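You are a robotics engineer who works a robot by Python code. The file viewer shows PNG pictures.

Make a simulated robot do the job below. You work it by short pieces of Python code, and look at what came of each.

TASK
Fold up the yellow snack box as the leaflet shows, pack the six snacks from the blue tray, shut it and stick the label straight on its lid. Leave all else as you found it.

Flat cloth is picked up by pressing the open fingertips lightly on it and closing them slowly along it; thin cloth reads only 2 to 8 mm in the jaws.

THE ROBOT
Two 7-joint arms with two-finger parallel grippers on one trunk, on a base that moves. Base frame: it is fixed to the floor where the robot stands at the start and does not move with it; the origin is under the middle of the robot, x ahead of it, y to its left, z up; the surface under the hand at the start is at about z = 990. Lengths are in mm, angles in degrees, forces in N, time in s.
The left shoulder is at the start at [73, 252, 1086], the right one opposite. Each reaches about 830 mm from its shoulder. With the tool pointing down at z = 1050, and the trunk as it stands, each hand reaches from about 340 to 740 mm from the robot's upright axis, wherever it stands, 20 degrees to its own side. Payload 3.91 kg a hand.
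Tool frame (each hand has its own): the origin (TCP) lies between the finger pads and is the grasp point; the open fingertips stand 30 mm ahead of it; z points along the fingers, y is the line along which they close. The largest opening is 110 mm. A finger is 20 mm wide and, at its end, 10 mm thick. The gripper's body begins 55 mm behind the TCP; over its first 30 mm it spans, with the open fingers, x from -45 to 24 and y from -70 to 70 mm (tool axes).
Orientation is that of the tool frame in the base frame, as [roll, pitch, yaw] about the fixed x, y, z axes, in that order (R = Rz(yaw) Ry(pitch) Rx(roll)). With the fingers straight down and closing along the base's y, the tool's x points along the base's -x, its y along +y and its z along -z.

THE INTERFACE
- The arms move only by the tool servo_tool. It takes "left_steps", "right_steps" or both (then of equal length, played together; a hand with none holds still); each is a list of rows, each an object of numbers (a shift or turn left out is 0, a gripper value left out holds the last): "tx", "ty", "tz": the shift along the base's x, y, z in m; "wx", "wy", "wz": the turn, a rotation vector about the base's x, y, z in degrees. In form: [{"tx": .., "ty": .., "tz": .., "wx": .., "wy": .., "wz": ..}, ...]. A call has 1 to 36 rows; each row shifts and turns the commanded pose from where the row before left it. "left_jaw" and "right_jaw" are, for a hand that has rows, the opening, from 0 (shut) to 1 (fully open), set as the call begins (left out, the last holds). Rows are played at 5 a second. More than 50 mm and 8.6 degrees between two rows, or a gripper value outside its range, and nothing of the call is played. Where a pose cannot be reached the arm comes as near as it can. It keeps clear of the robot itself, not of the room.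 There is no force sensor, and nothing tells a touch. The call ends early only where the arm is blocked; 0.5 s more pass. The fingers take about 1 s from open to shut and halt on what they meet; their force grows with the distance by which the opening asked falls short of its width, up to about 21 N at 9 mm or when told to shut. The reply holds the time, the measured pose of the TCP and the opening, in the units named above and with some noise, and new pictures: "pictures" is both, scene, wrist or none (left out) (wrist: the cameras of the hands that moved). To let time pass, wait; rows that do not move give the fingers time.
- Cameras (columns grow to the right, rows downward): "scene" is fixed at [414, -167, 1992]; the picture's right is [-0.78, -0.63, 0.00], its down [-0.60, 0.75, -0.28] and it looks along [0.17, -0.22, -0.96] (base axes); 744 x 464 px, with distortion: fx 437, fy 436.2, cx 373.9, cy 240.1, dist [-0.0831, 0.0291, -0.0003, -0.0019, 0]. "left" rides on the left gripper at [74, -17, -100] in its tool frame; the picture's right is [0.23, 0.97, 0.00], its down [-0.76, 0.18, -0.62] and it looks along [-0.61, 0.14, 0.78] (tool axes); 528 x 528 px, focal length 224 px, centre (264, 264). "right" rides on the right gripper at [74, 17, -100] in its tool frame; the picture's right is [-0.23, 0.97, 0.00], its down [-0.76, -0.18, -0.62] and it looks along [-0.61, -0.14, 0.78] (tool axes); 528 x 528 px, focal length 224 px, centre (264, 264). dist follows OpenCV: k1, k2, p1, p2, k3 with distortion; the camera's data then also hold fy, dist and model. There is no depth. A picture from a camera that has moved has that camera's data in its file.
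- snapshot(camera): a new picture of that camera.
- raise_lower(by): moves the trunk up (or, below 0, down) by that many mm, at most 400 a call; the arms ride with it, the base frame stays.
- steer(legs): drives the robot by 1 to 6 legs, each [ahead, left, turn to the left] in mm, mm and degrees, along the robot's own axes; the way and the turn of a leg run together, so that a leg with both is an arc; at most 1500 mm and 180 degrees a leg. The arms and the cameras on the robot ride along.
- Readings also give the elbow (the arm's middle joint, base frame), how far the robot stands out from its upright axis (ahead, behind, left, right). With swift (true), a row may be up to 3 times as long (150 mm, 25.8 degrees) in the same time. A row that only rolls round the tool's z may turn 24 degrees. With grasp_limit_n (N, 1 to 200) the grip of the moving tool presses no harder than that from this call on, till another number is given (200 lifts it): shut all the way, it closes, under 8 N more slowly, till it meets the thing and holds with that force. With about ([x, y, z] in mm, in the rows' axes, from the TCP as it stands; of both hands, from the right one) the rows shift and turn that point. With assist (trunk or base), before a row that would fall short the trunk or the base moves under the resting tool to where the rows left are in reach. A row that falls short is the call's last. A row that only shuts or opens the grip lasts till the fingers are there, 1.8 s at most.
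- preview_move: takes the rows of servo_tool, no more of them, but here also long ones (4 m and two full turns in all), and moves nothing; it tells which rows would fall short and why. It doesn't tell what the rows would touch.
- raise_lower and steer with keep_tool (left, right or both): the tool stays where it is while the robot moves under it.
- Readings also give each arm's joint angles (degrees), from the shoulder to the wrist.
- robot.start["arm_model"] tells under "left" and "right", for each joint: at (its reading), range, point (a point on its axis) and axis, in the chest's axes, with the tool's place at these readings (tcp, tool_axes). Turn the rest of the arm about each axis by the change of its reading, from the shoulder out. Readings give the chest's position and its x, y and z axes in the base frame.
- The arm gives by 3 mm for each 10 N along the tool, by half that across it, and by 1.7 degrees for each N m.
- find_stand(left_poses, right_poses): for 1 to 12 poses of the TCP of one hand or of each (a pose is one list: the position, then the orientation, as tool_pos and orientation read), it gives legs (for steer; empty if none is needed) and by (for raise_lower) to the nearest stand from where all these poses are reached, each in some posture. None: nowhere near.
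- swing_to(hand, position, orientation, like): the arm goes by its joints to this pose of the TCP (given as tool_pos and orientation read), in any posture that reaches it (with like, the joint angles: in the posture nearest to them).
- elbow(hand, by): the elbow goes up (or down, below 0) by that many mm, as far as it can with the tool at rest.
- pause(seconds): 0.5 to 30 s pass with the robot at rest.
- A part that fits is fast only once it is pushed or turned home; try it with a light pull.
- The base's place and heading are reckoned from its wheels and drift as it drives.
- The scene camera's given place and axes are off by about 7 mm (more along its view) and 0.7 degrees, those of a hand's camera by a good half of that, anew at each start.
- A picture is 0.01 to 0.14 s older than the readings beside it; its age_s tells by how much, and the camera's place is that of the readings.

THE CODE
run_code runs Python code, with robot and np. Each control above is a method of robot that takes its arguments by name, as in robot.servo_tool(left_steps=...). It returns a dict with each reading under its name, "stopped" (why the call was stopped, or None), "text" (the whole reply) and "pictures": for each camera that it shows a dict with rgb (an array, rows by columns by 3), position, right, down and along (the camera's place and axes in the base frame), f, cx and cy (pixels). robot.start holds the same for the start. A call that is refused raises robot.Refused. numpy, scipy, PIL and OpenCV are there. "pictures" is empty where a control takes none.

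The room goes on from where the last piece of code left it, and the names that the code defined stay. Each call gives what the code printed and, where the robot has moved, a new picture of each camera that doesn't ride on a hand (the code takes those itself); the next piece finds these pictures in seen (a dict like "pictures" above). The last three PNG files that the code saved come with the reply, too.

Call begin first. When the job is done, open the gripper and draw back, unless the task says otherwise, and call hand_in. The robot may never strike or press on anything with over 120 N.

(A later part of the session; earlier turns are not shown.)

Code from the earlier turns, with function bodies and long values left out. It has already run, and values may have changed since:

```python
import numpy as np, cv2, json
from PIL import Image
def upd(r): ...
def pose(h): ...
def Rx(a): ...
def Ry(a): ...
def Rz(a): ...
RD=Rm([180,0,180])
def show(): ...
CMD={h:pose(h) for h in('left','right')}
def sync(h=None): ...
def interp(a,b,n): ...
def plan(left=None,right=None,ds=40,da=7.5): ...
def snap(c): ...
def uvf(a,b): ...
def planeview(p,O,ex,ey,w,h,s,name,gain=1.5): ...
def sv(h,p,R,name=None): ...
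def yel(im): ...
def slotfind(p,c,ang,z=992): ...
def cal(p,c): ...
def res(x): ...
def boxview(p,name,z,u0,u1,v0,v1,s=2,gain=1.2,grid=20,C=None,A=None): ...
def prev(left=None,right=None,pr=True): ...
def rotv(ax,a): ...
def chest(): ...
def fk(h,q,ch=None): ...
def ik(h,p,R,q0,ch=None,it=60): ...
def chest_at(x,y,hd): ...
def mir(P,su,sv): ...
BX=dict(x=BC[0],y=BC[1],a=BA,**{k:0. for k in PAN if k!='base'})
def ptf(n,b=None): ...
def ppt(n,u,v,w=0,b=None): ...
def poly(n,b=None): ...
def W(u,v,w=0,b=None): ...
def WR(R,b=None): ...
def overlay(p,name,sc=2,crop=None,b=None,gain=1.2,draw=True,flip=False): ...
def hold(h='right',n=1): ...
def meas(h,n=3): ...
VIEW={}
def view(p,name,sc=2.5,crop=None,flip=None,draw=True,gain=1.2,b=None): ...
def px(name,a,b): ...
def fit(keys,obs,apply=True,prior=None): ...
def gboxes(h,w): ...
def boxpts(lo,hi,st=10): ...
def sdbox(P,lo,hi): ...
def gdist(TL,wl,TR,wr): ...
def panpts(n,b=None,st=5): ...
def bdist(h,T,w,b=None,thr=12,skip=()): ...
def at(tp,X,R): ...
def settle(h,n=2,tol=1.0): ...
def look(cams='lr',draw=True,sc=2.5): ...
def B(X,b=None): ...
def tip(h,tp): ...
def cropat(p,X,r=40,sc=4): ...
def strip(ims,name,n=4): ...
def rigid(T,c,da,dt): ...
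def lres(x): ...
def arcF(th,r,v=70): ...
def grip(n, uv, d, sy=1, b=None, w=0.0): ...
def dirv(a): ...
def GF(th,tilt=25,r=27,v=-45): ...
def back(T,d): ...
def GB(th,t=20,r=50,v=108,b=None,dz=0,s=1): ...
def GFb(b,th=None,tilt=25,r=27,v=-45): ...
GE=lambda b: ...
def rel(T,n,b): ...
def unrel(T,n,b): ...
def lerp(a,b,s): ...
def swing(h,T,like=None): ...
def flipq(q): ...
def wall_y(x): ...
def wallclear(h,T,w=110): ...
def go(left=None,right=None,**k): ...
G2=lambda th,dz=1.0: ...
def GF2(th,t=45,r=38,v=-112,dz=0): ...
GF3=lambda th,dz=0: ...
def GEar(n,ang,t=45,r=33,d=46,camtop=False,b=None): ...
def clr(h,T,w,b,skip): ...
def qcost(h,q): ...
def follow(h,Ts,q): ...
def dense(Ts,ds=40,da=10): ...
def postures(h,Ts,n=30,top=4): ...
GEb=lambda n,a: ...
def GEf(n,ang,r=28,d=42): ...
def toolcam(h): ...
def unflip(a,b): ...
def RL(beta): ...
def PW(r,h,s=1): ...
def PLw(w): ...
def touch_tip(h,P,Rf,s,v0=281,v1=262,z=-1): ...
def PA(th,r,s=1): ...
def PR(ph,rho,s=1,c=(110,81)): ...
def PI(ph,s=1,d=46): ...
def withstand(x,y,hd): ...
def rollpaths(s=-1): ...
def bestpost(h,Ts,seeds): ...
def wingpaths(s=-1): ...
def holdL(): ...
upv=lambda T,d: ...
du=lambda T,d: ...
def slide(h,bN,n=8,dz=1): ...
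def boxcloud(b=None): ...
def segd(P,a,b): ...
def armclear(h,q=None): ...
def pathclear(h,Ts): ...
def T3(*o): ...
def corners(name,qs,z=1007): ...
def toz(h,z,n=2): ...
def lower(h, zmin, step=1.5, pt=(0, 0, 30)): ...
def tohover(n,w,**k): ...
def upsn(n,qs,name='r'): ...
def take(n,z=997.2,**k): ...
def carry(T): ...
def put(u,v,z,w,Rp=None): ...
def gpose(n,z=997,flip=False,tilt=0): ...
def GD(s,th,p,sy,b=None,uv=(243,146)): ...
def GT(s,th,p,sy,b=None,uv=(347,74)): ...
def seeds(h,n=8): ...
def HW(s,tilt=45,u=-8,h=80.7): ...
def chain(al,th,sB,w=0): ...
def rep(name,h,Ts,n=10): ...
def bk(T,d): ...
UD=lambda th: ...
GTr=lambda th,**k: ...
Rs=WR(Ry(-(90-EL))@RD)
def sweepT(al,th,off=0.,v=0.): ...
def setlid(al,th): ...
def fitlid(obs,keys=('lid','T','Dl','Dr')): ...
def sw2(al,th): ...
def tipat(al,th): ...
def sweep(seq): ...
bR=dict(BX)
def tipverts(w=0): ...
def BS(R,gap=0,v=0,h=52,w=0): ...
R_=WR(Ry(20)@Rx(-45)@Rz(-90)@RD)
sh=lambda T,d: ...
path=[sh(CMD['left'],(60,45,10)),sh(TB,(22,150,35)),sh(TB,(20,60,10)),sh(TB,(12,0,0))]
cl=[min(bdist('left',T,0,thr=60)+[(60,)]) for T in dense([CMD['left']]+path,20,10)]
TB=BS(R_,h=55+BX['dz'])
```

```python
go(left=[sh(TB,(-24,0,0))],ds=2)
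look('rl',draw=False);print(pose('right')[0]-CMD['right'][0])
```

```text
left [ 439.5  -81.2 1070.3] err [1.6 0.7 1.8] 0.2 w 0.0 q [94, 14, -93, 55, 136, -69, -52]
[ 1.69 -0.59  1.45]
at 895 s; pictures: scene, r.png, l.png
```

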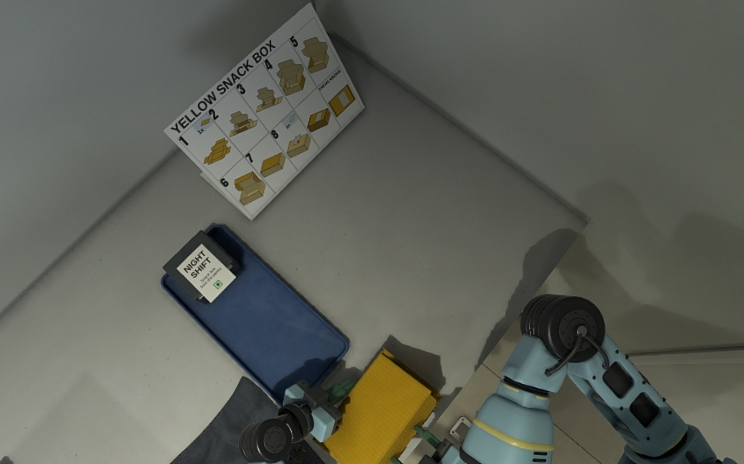

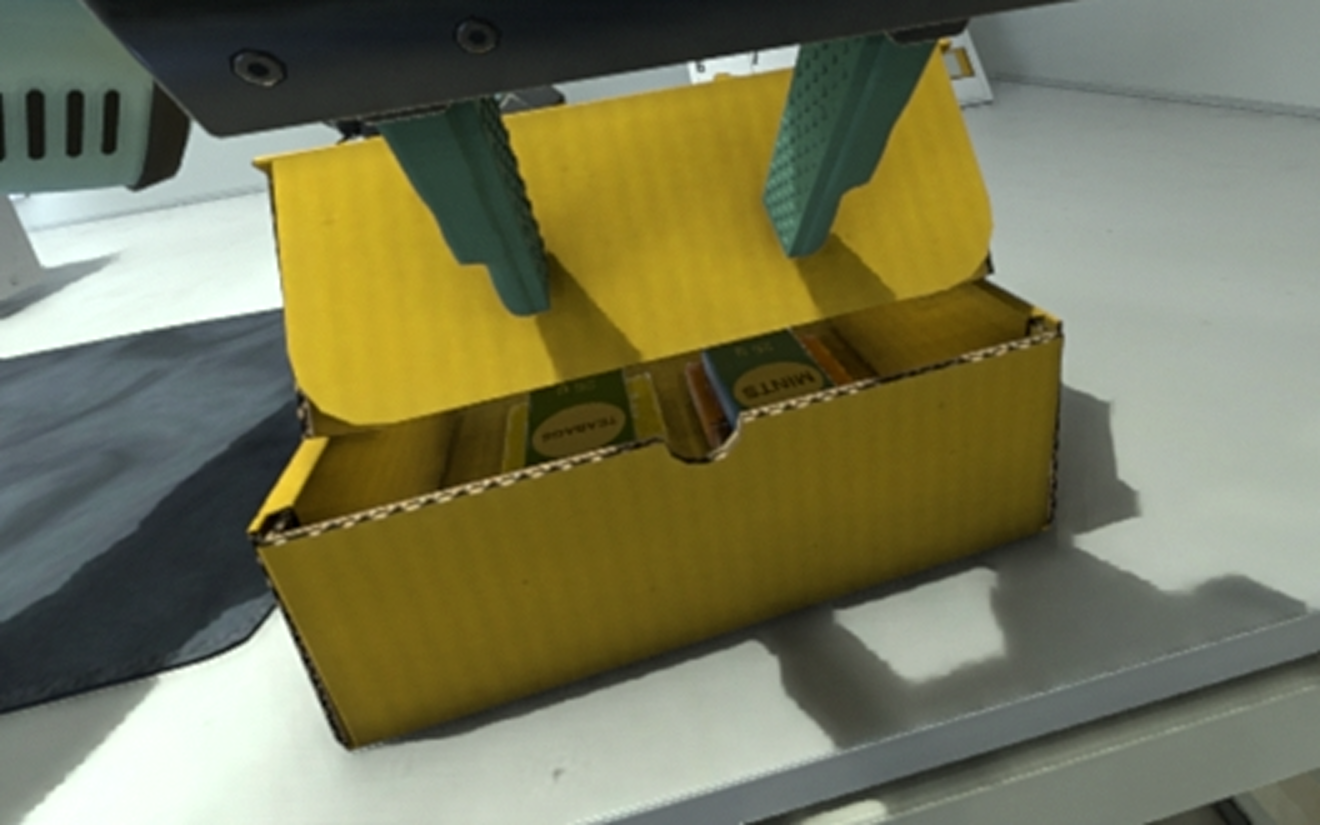

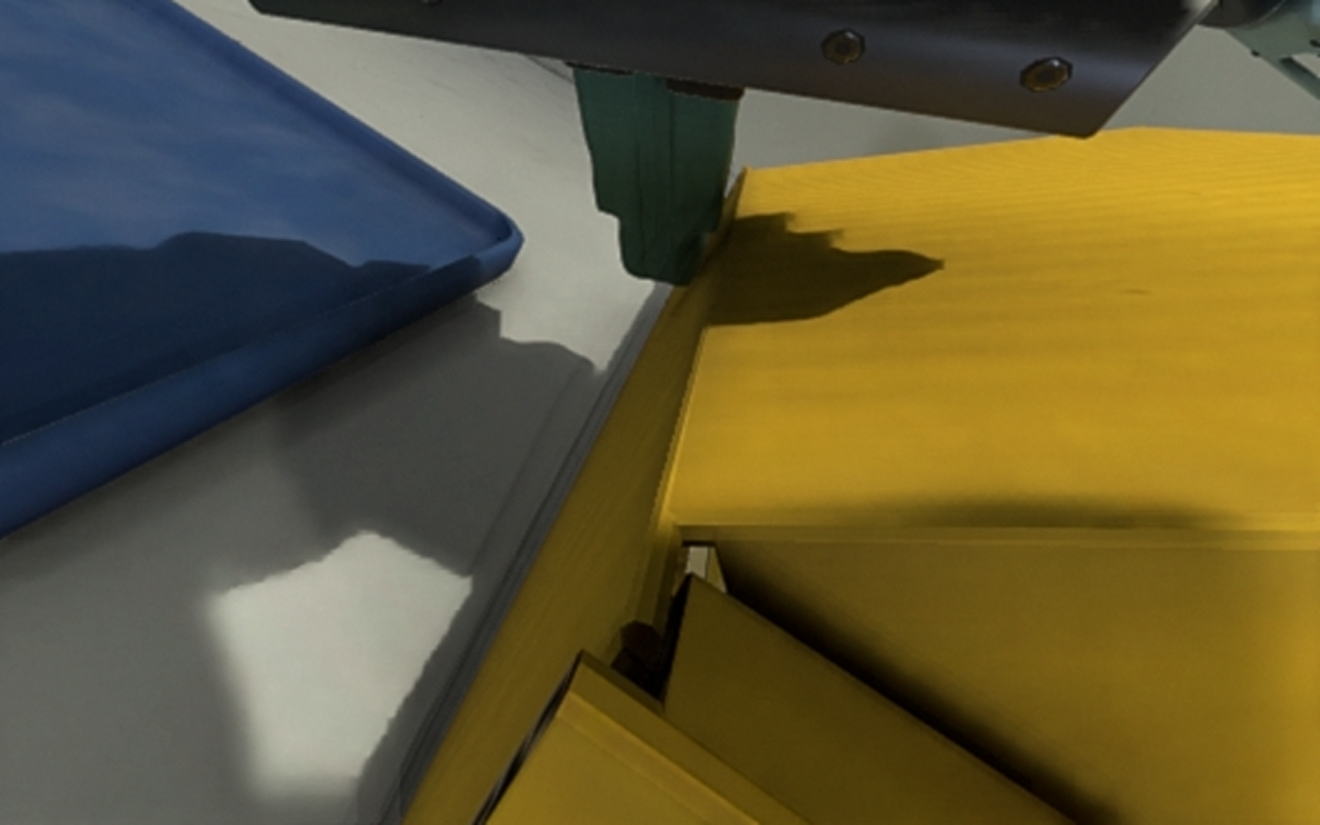

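```python
obsR=[('r','F',(-152,111,0),(257,541)),('r','F',(-152,-111,0),(1062,331)),('r','F',(-74.5,-111,-1.3),(1054,526)),('r','F',(-74.5,111,-1.3),(350,748)),
 ('r','lid',(299,102.5,-1),(252,161)),('r','lid',(299,-102.5,-1),(950,40)),('r','T',(371,98,-1.3),(298,445)),('r','T',(371,-98,-1.3),(1013,271)),('r','Dl',(267,172,0),(305,432)),('r','Dr',(267,-172,0),(992,272))]
fitlid(obsR,keys=('x','y','a','dz','F','lid','T','B'))
print('wall top inner',B(ppt('F',-152,30,1.3)))
view(VIEW['r'][0],'r')
```

```text
{'x': 355.7, 'y': -89.5, 'a': 0.4, 'dz': 1.6, 'F': 85.8, 'lid': 54.3, 'T': 101.5, 'B': 90.6} res [0.6, 0.3, -0.3, 0.7, 3.6, -0.5, -0.5, -0.4, -0.8, 1.8, -0.1, 0.2, 0.4, 0.6, 0.1, -0.2, -0.6, -2.8, 0.1, -1.1]
alpha 35.1 theta 101.5 edge A s,w 56.3 -14.1 edge B 38.8 -4.6 tip [-75.72  -0.    99.69]
wall top inner [-78.89  30.    80.01]
at 895 s; pictures: r.png
```

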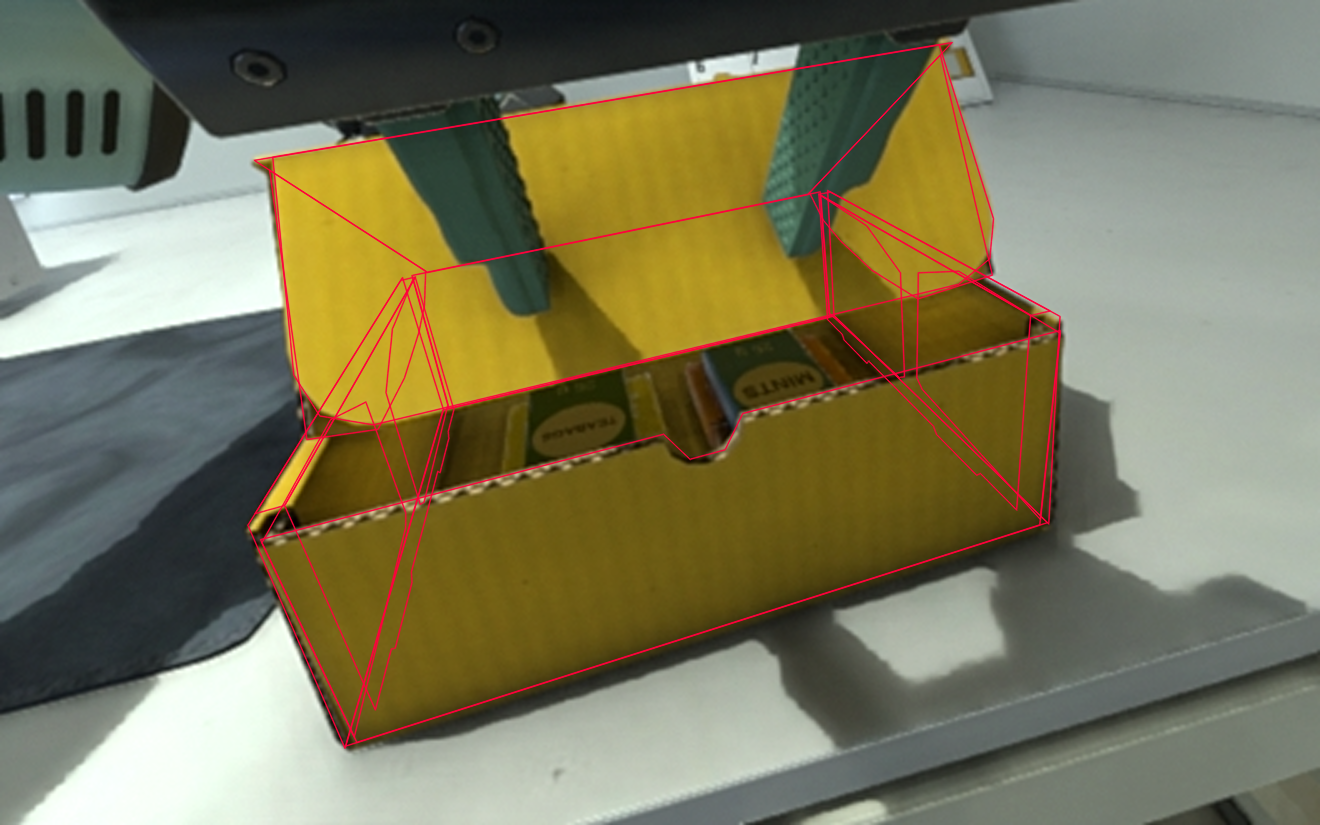

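```python
def sw2(al,th): 
    return at((-10,0,30),ppt('T',299+38.8,0,-4.6,dict(BX,lid=180-BX['B']-al,T=th)),Rs)
off=CMD['right'][0]-sw2(35.1,101.5)[0];print(off)
seq=[(32,104),(29,105.5),(26.5,105.5),(24,105)];print([(x,tipat(*x)) for x in seq])
go(right=[(sw2(*x)[0]+off,Rs) for x in seq],ds=3);setlid(*seq[-1])
look('r')
```

```text
[-1.6  2.3 -1.3]
[((32, 104), array([-73.58,  90.42])), ((29, 105.5), array([-72.05,  82.2 ])), ((26.5, 105.5), array([-71.96,  75.84])), ((24, 105), array([-72.21,  69.6 ]))]
right [ 258.6  -86.6 1110.8] err [1.1 1.  1.3] 0.3 w 60.2 q [110, 14, -98, 128, 61, -95, 116]
at 898 s; pictures: scene, r.png
```

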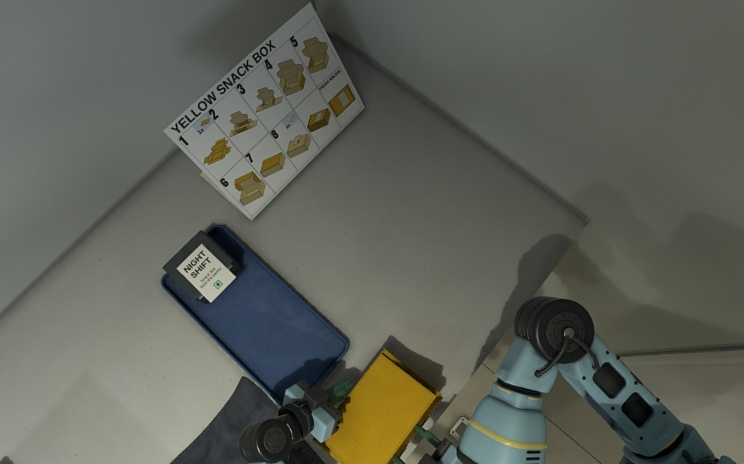

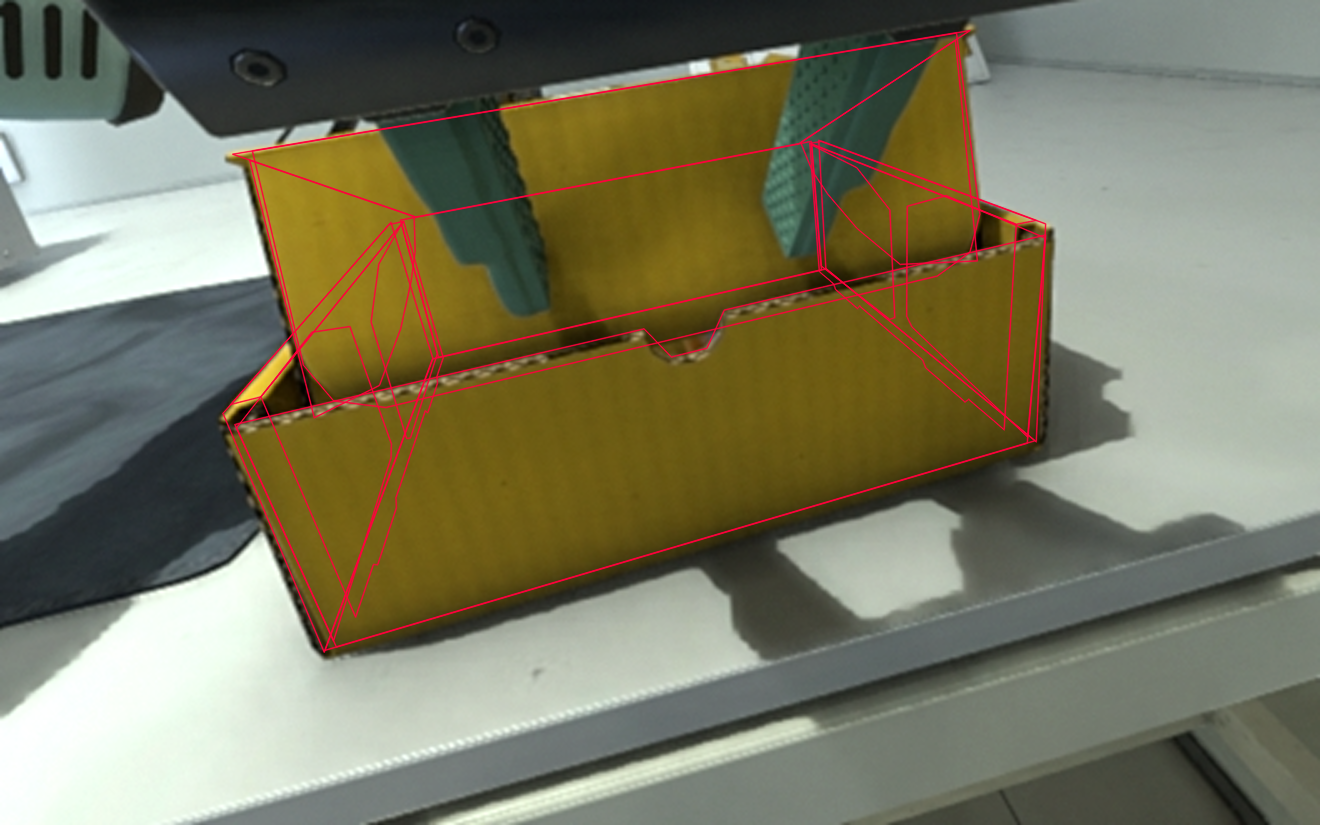

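```python
print(B(tip('right',(10,0,30))))
go(right=[(sw2(*x)[0]+off,Rs) for x in[(22.5,104),(21,103)]],ds=3);print(B(tip('right',(10,0,30))))
p=cal(snap('right'),'right');view(p,'r1',draw=False)
go(right=[sh(CMD['right'],(-7,0,0)),sh(CMD['right'],(-16,0,3))],ds=2);setlid(21,100)
look('r')
```

```text
[-86.53   3.62  90.6 ]
right [ 254.8  -88.4 1103.7] err [-0.5 -0.7  1.5] 0.3 w 60.1 q [109, 14, -99, 129, 60, -95, 116]
[-90.4    1.79  83.48]
right [ 240.9  -88.  1105.6] err [ 1.6 -0.3  0.4] 0.3 w 60.1 q [109, 13, -98, 131, 61, -97, 119]
at 901 s; pictures: scene, r1.png, r.png
```

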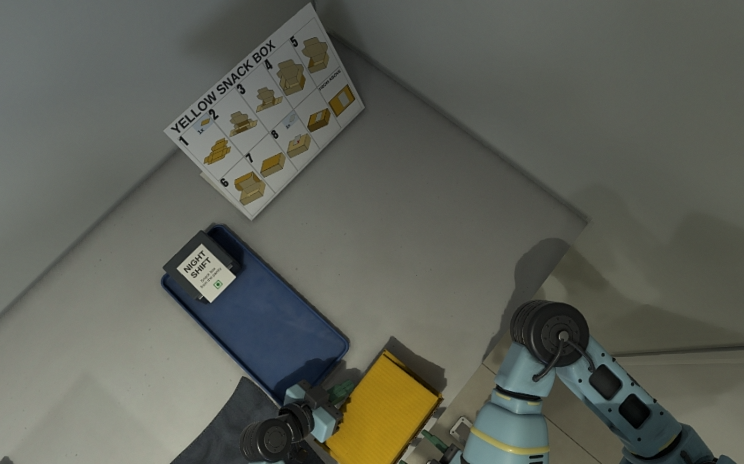

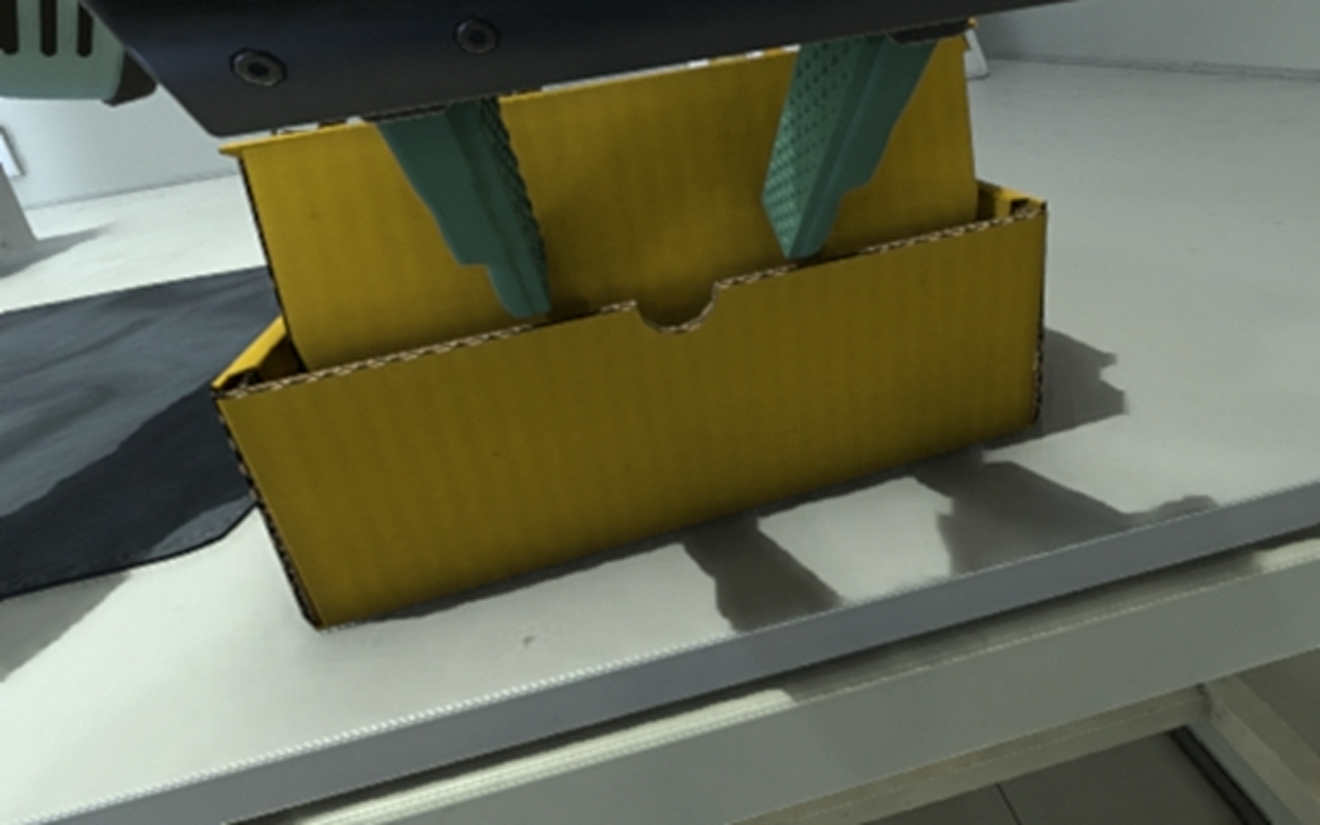

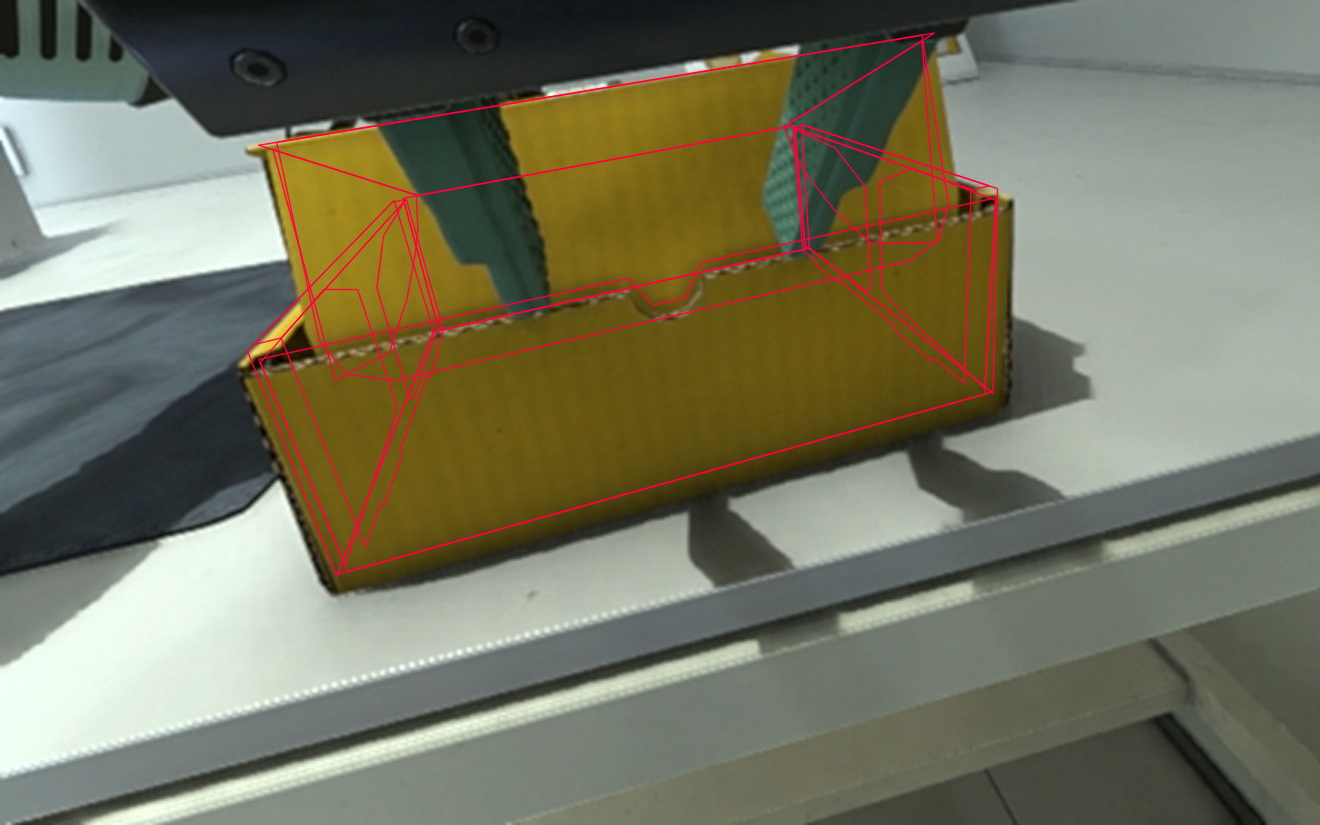

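```python
sync('left');sync('right');Tl=CMD['left']
Tview=(np.array([300,85,1128.]),Rx(-50)@Rz(-90)@RD)
Rp=WR(Ry(-25)@RD)
def lidT(al,s=122,off=0.): return at((-10,0,30),ppt('lid',153+s,0,-1.4-off,dict(BX,lid=180-BX['B']-al)),Rp)
pl_=[sh(Tl,(15,0,0)),sh(Tl,(25,60,10)),sh(Tl,(25,165,40)),sh(Tview,(60,40,10)),Tview]
pr_=[sh(CMD['right'],(-8,0,10)),sh(CMD['right'],(-5,0,70)),lidT(21,off=30),lidT(21,off=30),lidT(21,off=30)]
print(min(clr('right',T,60,BX,()) for T in dense([CMD['right']]+pr_,10,8)),min(clr('left',T,0,BX,()) for T in dense(pl_,10,8)))
if prev(left=pl_,right=pr_):
    go(left=pl_,right=pr_,ds=25);go(lj=105,quiet=True);settle('right');settle('left')
look('rl')
```

```text
(14, 'f+', 'T') (5, 'f-', 'B')
every row is in reach
left [ 299.5   85.2 1129.2] err [-0.5  0.2  1.2] 0.3 w 0.0 q [98, 62, -91, 114, 126, -52, -51]
right [ 305.7  -88.7 1167.9] err [0.6 1.1 0.4] 0.3 w 60.1 q [112, 18, -88, 113, 79, -93, 95]
right settled err [ 1.23 -0.18  1.38] 0.3
left settled err [1.2 1.5 1.8] 0.59
at 908 s; pictures: scene, r.png, l.png
```

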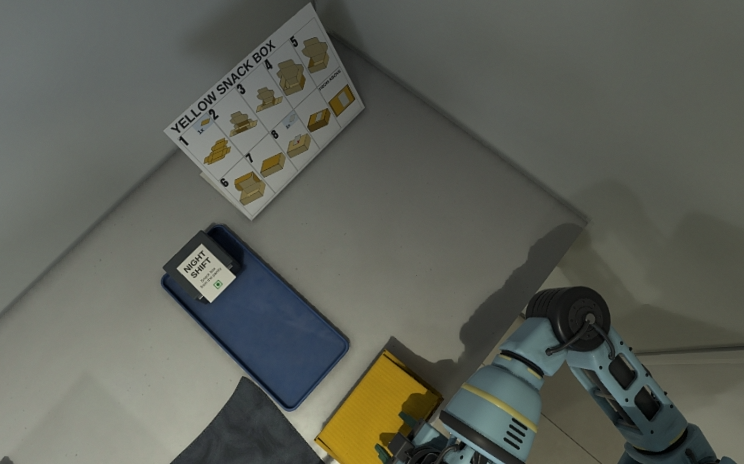

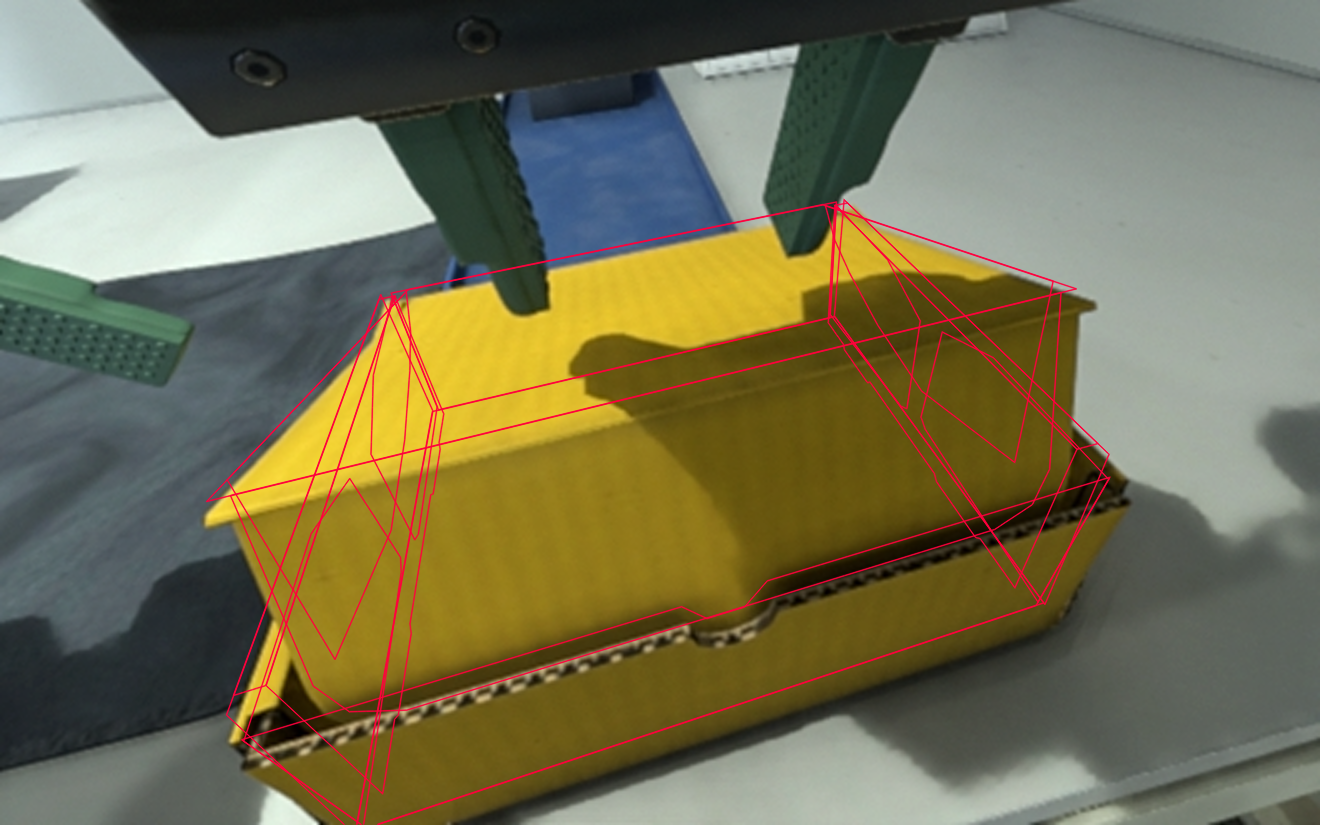

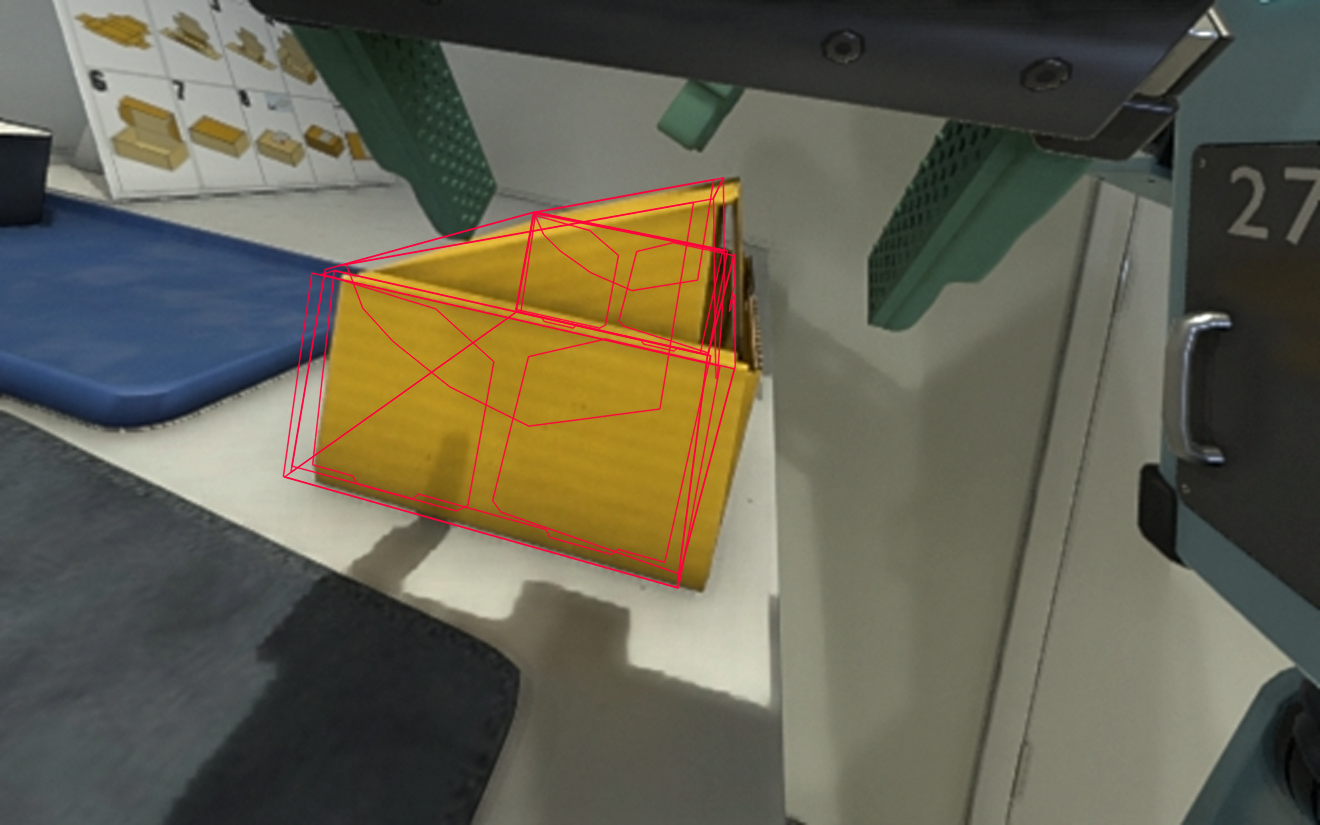

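```python
fit(['x','y','a','lid'],[('r','F',(-152,111,0),(245,765)),('r','F',(-152,-111,0),(1129,499)),('r','lid',(299,102.5,0),(205,522)),('r','lid',(299,-102.5,0),(1096,305)),('r','lid',(153,102.5,-1.3),(408,299)),('r','F',(-74.5,-111,-1.3),(1060,622))])
al=180-BX['B']-BX['lid'];print(al)
go(right=[lidT(al,off=8)]+[lidT(a_) for a_ in np.linspace(al,4,7)],ds=6);print(B(tip('right',(-10,0,30))))
setlid(4,92);look('l',draw=False)
```

```text
{'x': 351.4, 'y': -91.2, 'a': 0.2, 'lid': 68.8} res [4.2, 0.3, -1.7, 3.4, -0.0, -0.6, -0.6, 0.9, -0.6, 3.1, 1.6, -0.4]
20.588414794681697
right [ 282.9  -91.1 1106.3] err [1.2 0.4 1.9] 0.2 w 60.2 q [106, 18, -94, 119, 72, -90, 102]
[-46.77   0.44  92.9 ]
at 911 s; pictures: scene, l.png
```

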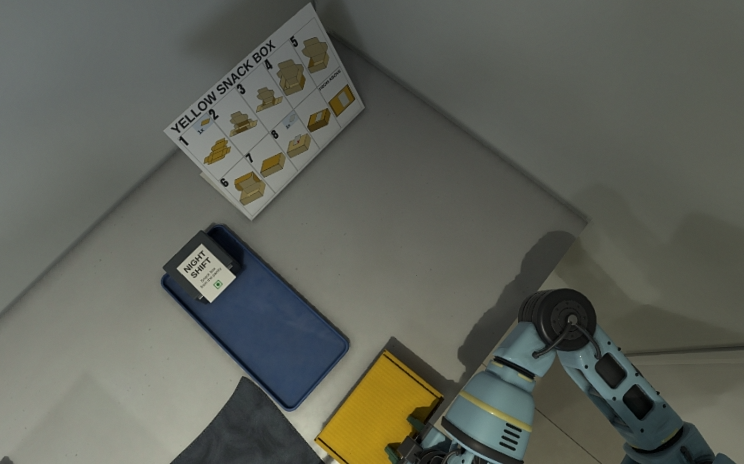

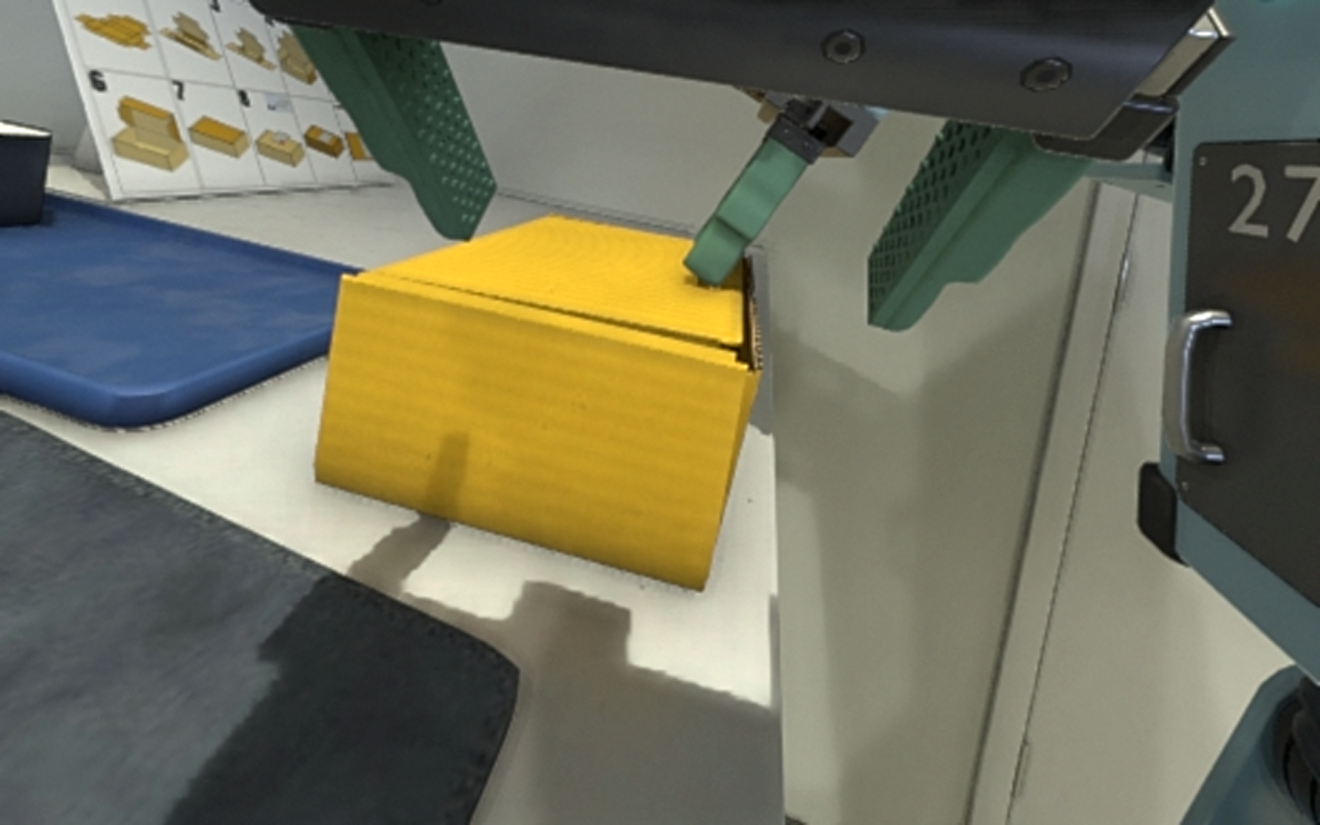

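```python
def zl(name):
    p=cal(snap('left'),'left');view(p,name,sc=6,crop=(200,150,420,270),draw=False)
    return np.array(Image.open(name+'.png'))
i0=zl('z')
for d in(1.5,1.5):
    go(right=[upv(CMD['right'],-d)],quiet=True);print(B(tip('right',(10,0,30))),pose('right')[0]-CMD['right'][0])
upd(robot.pause(seconds=2))
i1=zl('z')
go(right=[upv(CMD['right'],8),upv(CMD['right'],45)],ds=8)
i2=zl('z');upd(robot.pause(seconds=10));i3=zl('z')
Image.fromarray(np.vstack([np.hstack([i0,i1]),np.hstack([i2,i3])])).resize((1760,960)).save('z.png')
setlid(0,90);look('r',draw=False)
```

```text
[-65.81  -0.04  81.98] [ 0.26 -0.04  0.91]
[-65.71   1.21  80.78] [0.36 1.16 1.21]
right [ 281.8  -91.2 1147.1] err [0.1 0.3 0.7] 0.2 w 60.3 q [110, 18, -89, 118, 77, -93, 100]
at 926 s; pictures: scene, z.png, r.png
```

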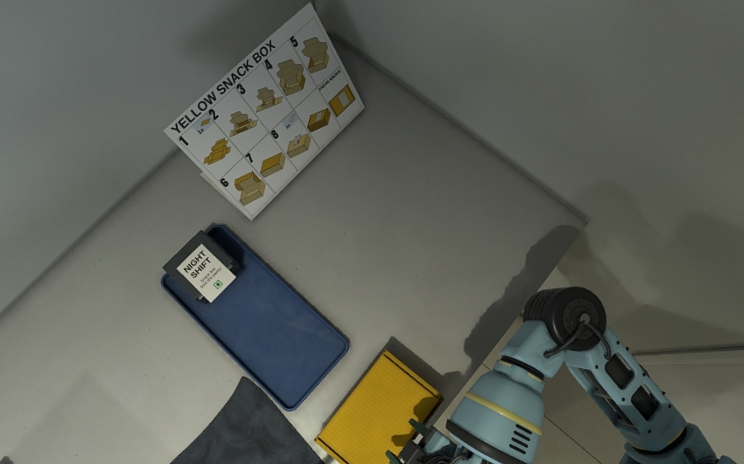

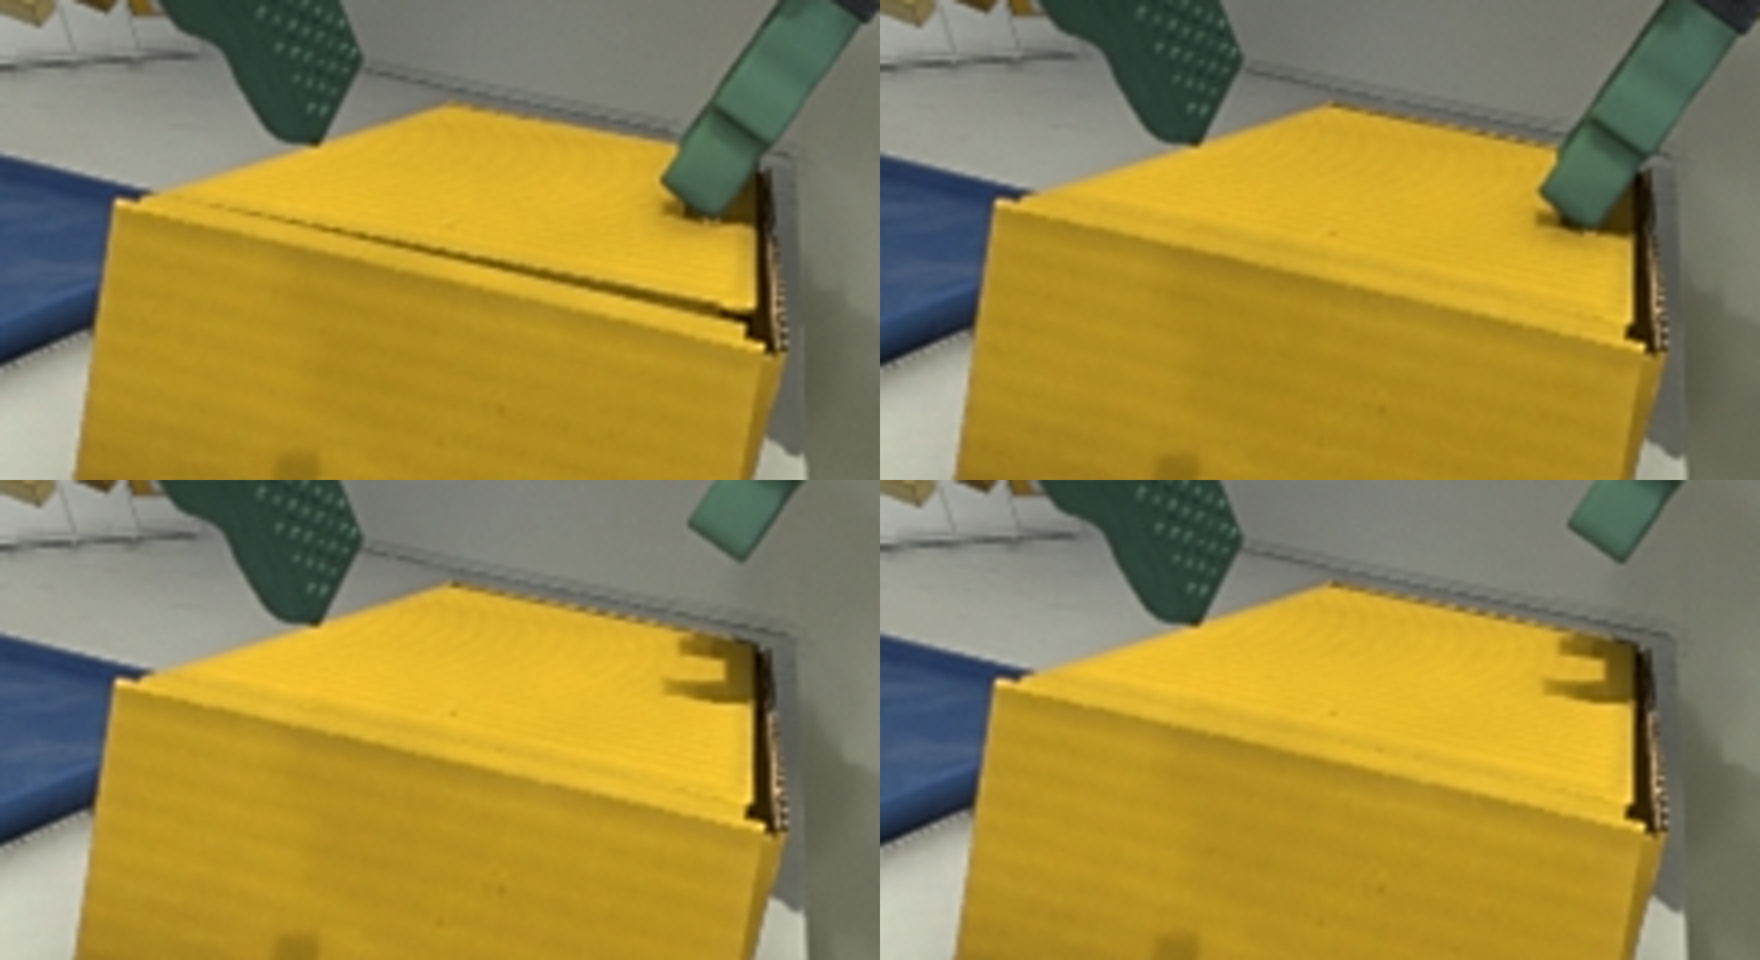

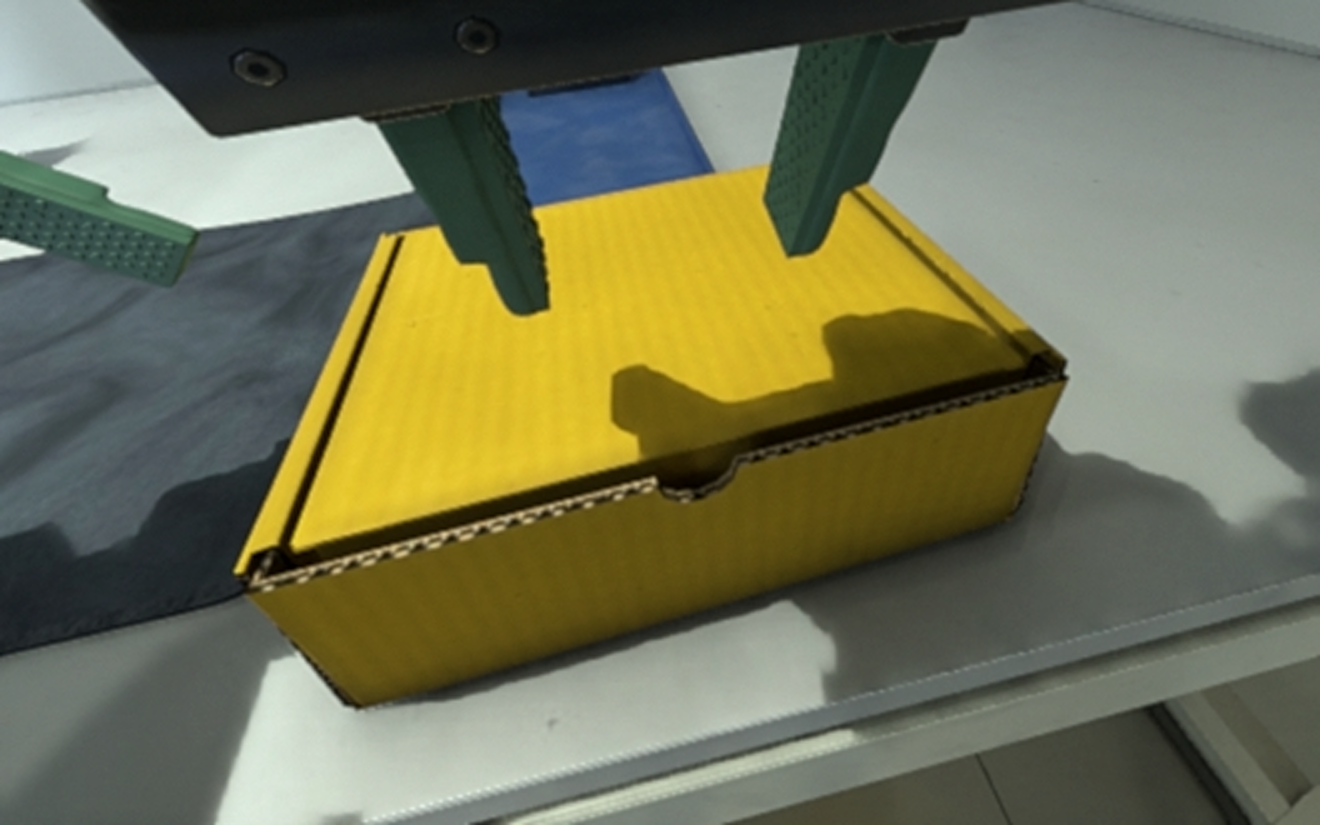

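```python
go(left=[(np.array([250,170,1190.]),Rz(-30)@RD)],right=[(np.array([300,-200,1210.]),WR(Ry(-25)@RD))],lj=60,rj=110)
r=upd(robot.steer(legs=[[120,0,0]]));print(r['stopped']);sync('left');sync('right');show()
Ts=[(np.array([560,-330,1200.]),Ry(-35)@RD),(np.array([730,-480,1130.]),Rz(0)@Ry(-45)@RD)]
if prev(right=Ts):
    go(right=Ts);hold('right',2);LF=cal(snap('right'),'right');view(LF,'r',draw=False)
show()
```

```text
left [ 250.8  172.  1190.4] err [0.8 2.  0.4] 0.3 w 59.6 q [130, 55, -104, 121, 112, -91, 34]
right [ 299.9 -201.5 1209.8] err [-0.1 -1.5 -0.2] 0.2 w 109.8 q [116, 38, -85, 123, 85, -94, 85]
None
left [368.6, 171.2, 1190.2] [-179.8, 0.2, 149.8] w 59.6 q [130.1, 55.4, -104.1, 121.3, 111.6, -91.2, 33.4] elb [205.0, 436.3, 1363.9]
right [416.8, -198.8, 1210.4] [-180.0, 25.0, -179.6] w 109.8 q [115.8, 37.4, -84.7, 123.1, 85.4, -93.9, 85.3] elb [298.8, -499.9, 1345.0]
base [21.9, -77.7, 0.7] out [420.0, 280.0, 579.0, 495.0] chest [5.0, -75.2, 1259.1] trunk [-509.0, 5.0] clock 930.5
every row is in reach
right [ 730.3 -479.5 1128.5] err [ 0.3  0.5 -1.5] 0.2 w 109.8 q [97, 44, -86, 58, 73, -50, 20]
left [369.3, 172.9, 1191.1] [-179.8, 0.2, 149.8] w 59.6 q [130.1, 55.4, -104.1, 121.4, 111.6, -91.2, 33.4] elb [205.5, 436.7, 1361.3]
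right [730.4, -479.2, 1128.7] [-179.8, 44.9, -179.7] w 109.8 q [97.0, 43.5, -85.5, 58.4, 73.2, -49.5, 20.0] elb [291.0, -531.3, 1251.7]
base [22.1, -77.7, 0.7] out [737.0, 280.0, 579.0, 525.0] chest [5.9, -74.6, 1258.1] trunk [-509.0, 5.0] clock 934.5
at 935 s; pictures: scene, r.png
```

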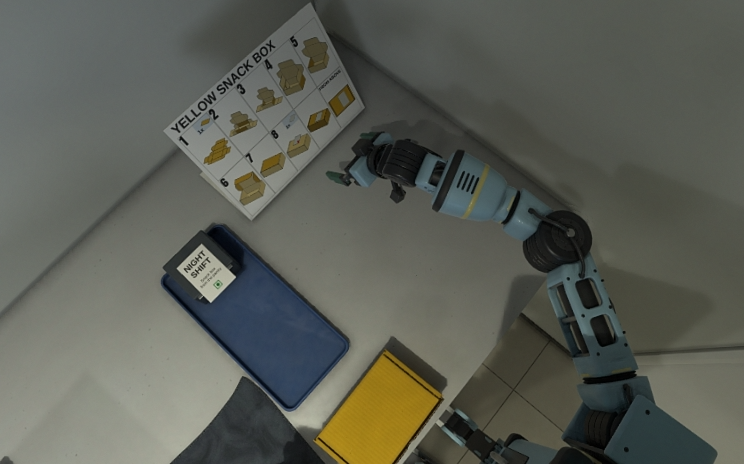

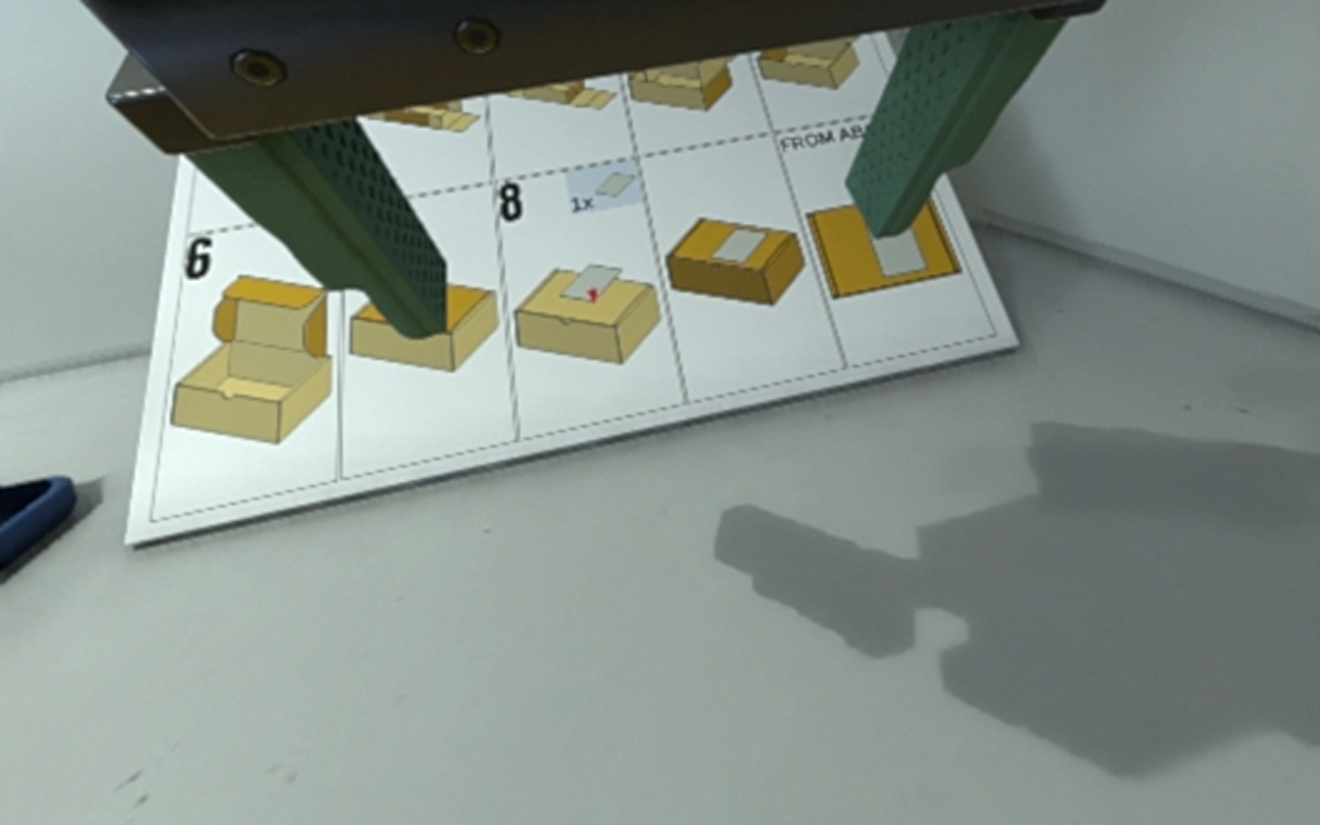

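```python
Ts=[(np.array([770,-550,1135.]),Rz(-5)@Ry(-45)@RD)]
if prev(right=Ts):
    go(right=Ts);hold('right',2);LF2=cal(snap('right'),'right');view(LF2,'r',draw=False)
    view(LF2,'r1',sc=7,crop=(130,120,330,260),draw=False)
```

```text
every row is in reach
right [ 768.8 -548.  1134.3] err [-1.2  2.  -0.7] 0.3 w 109.8 q [98, 24, -78, 10, 87, -48, -12]
at 937 s; pictures: scene, r.png, r1.png
```

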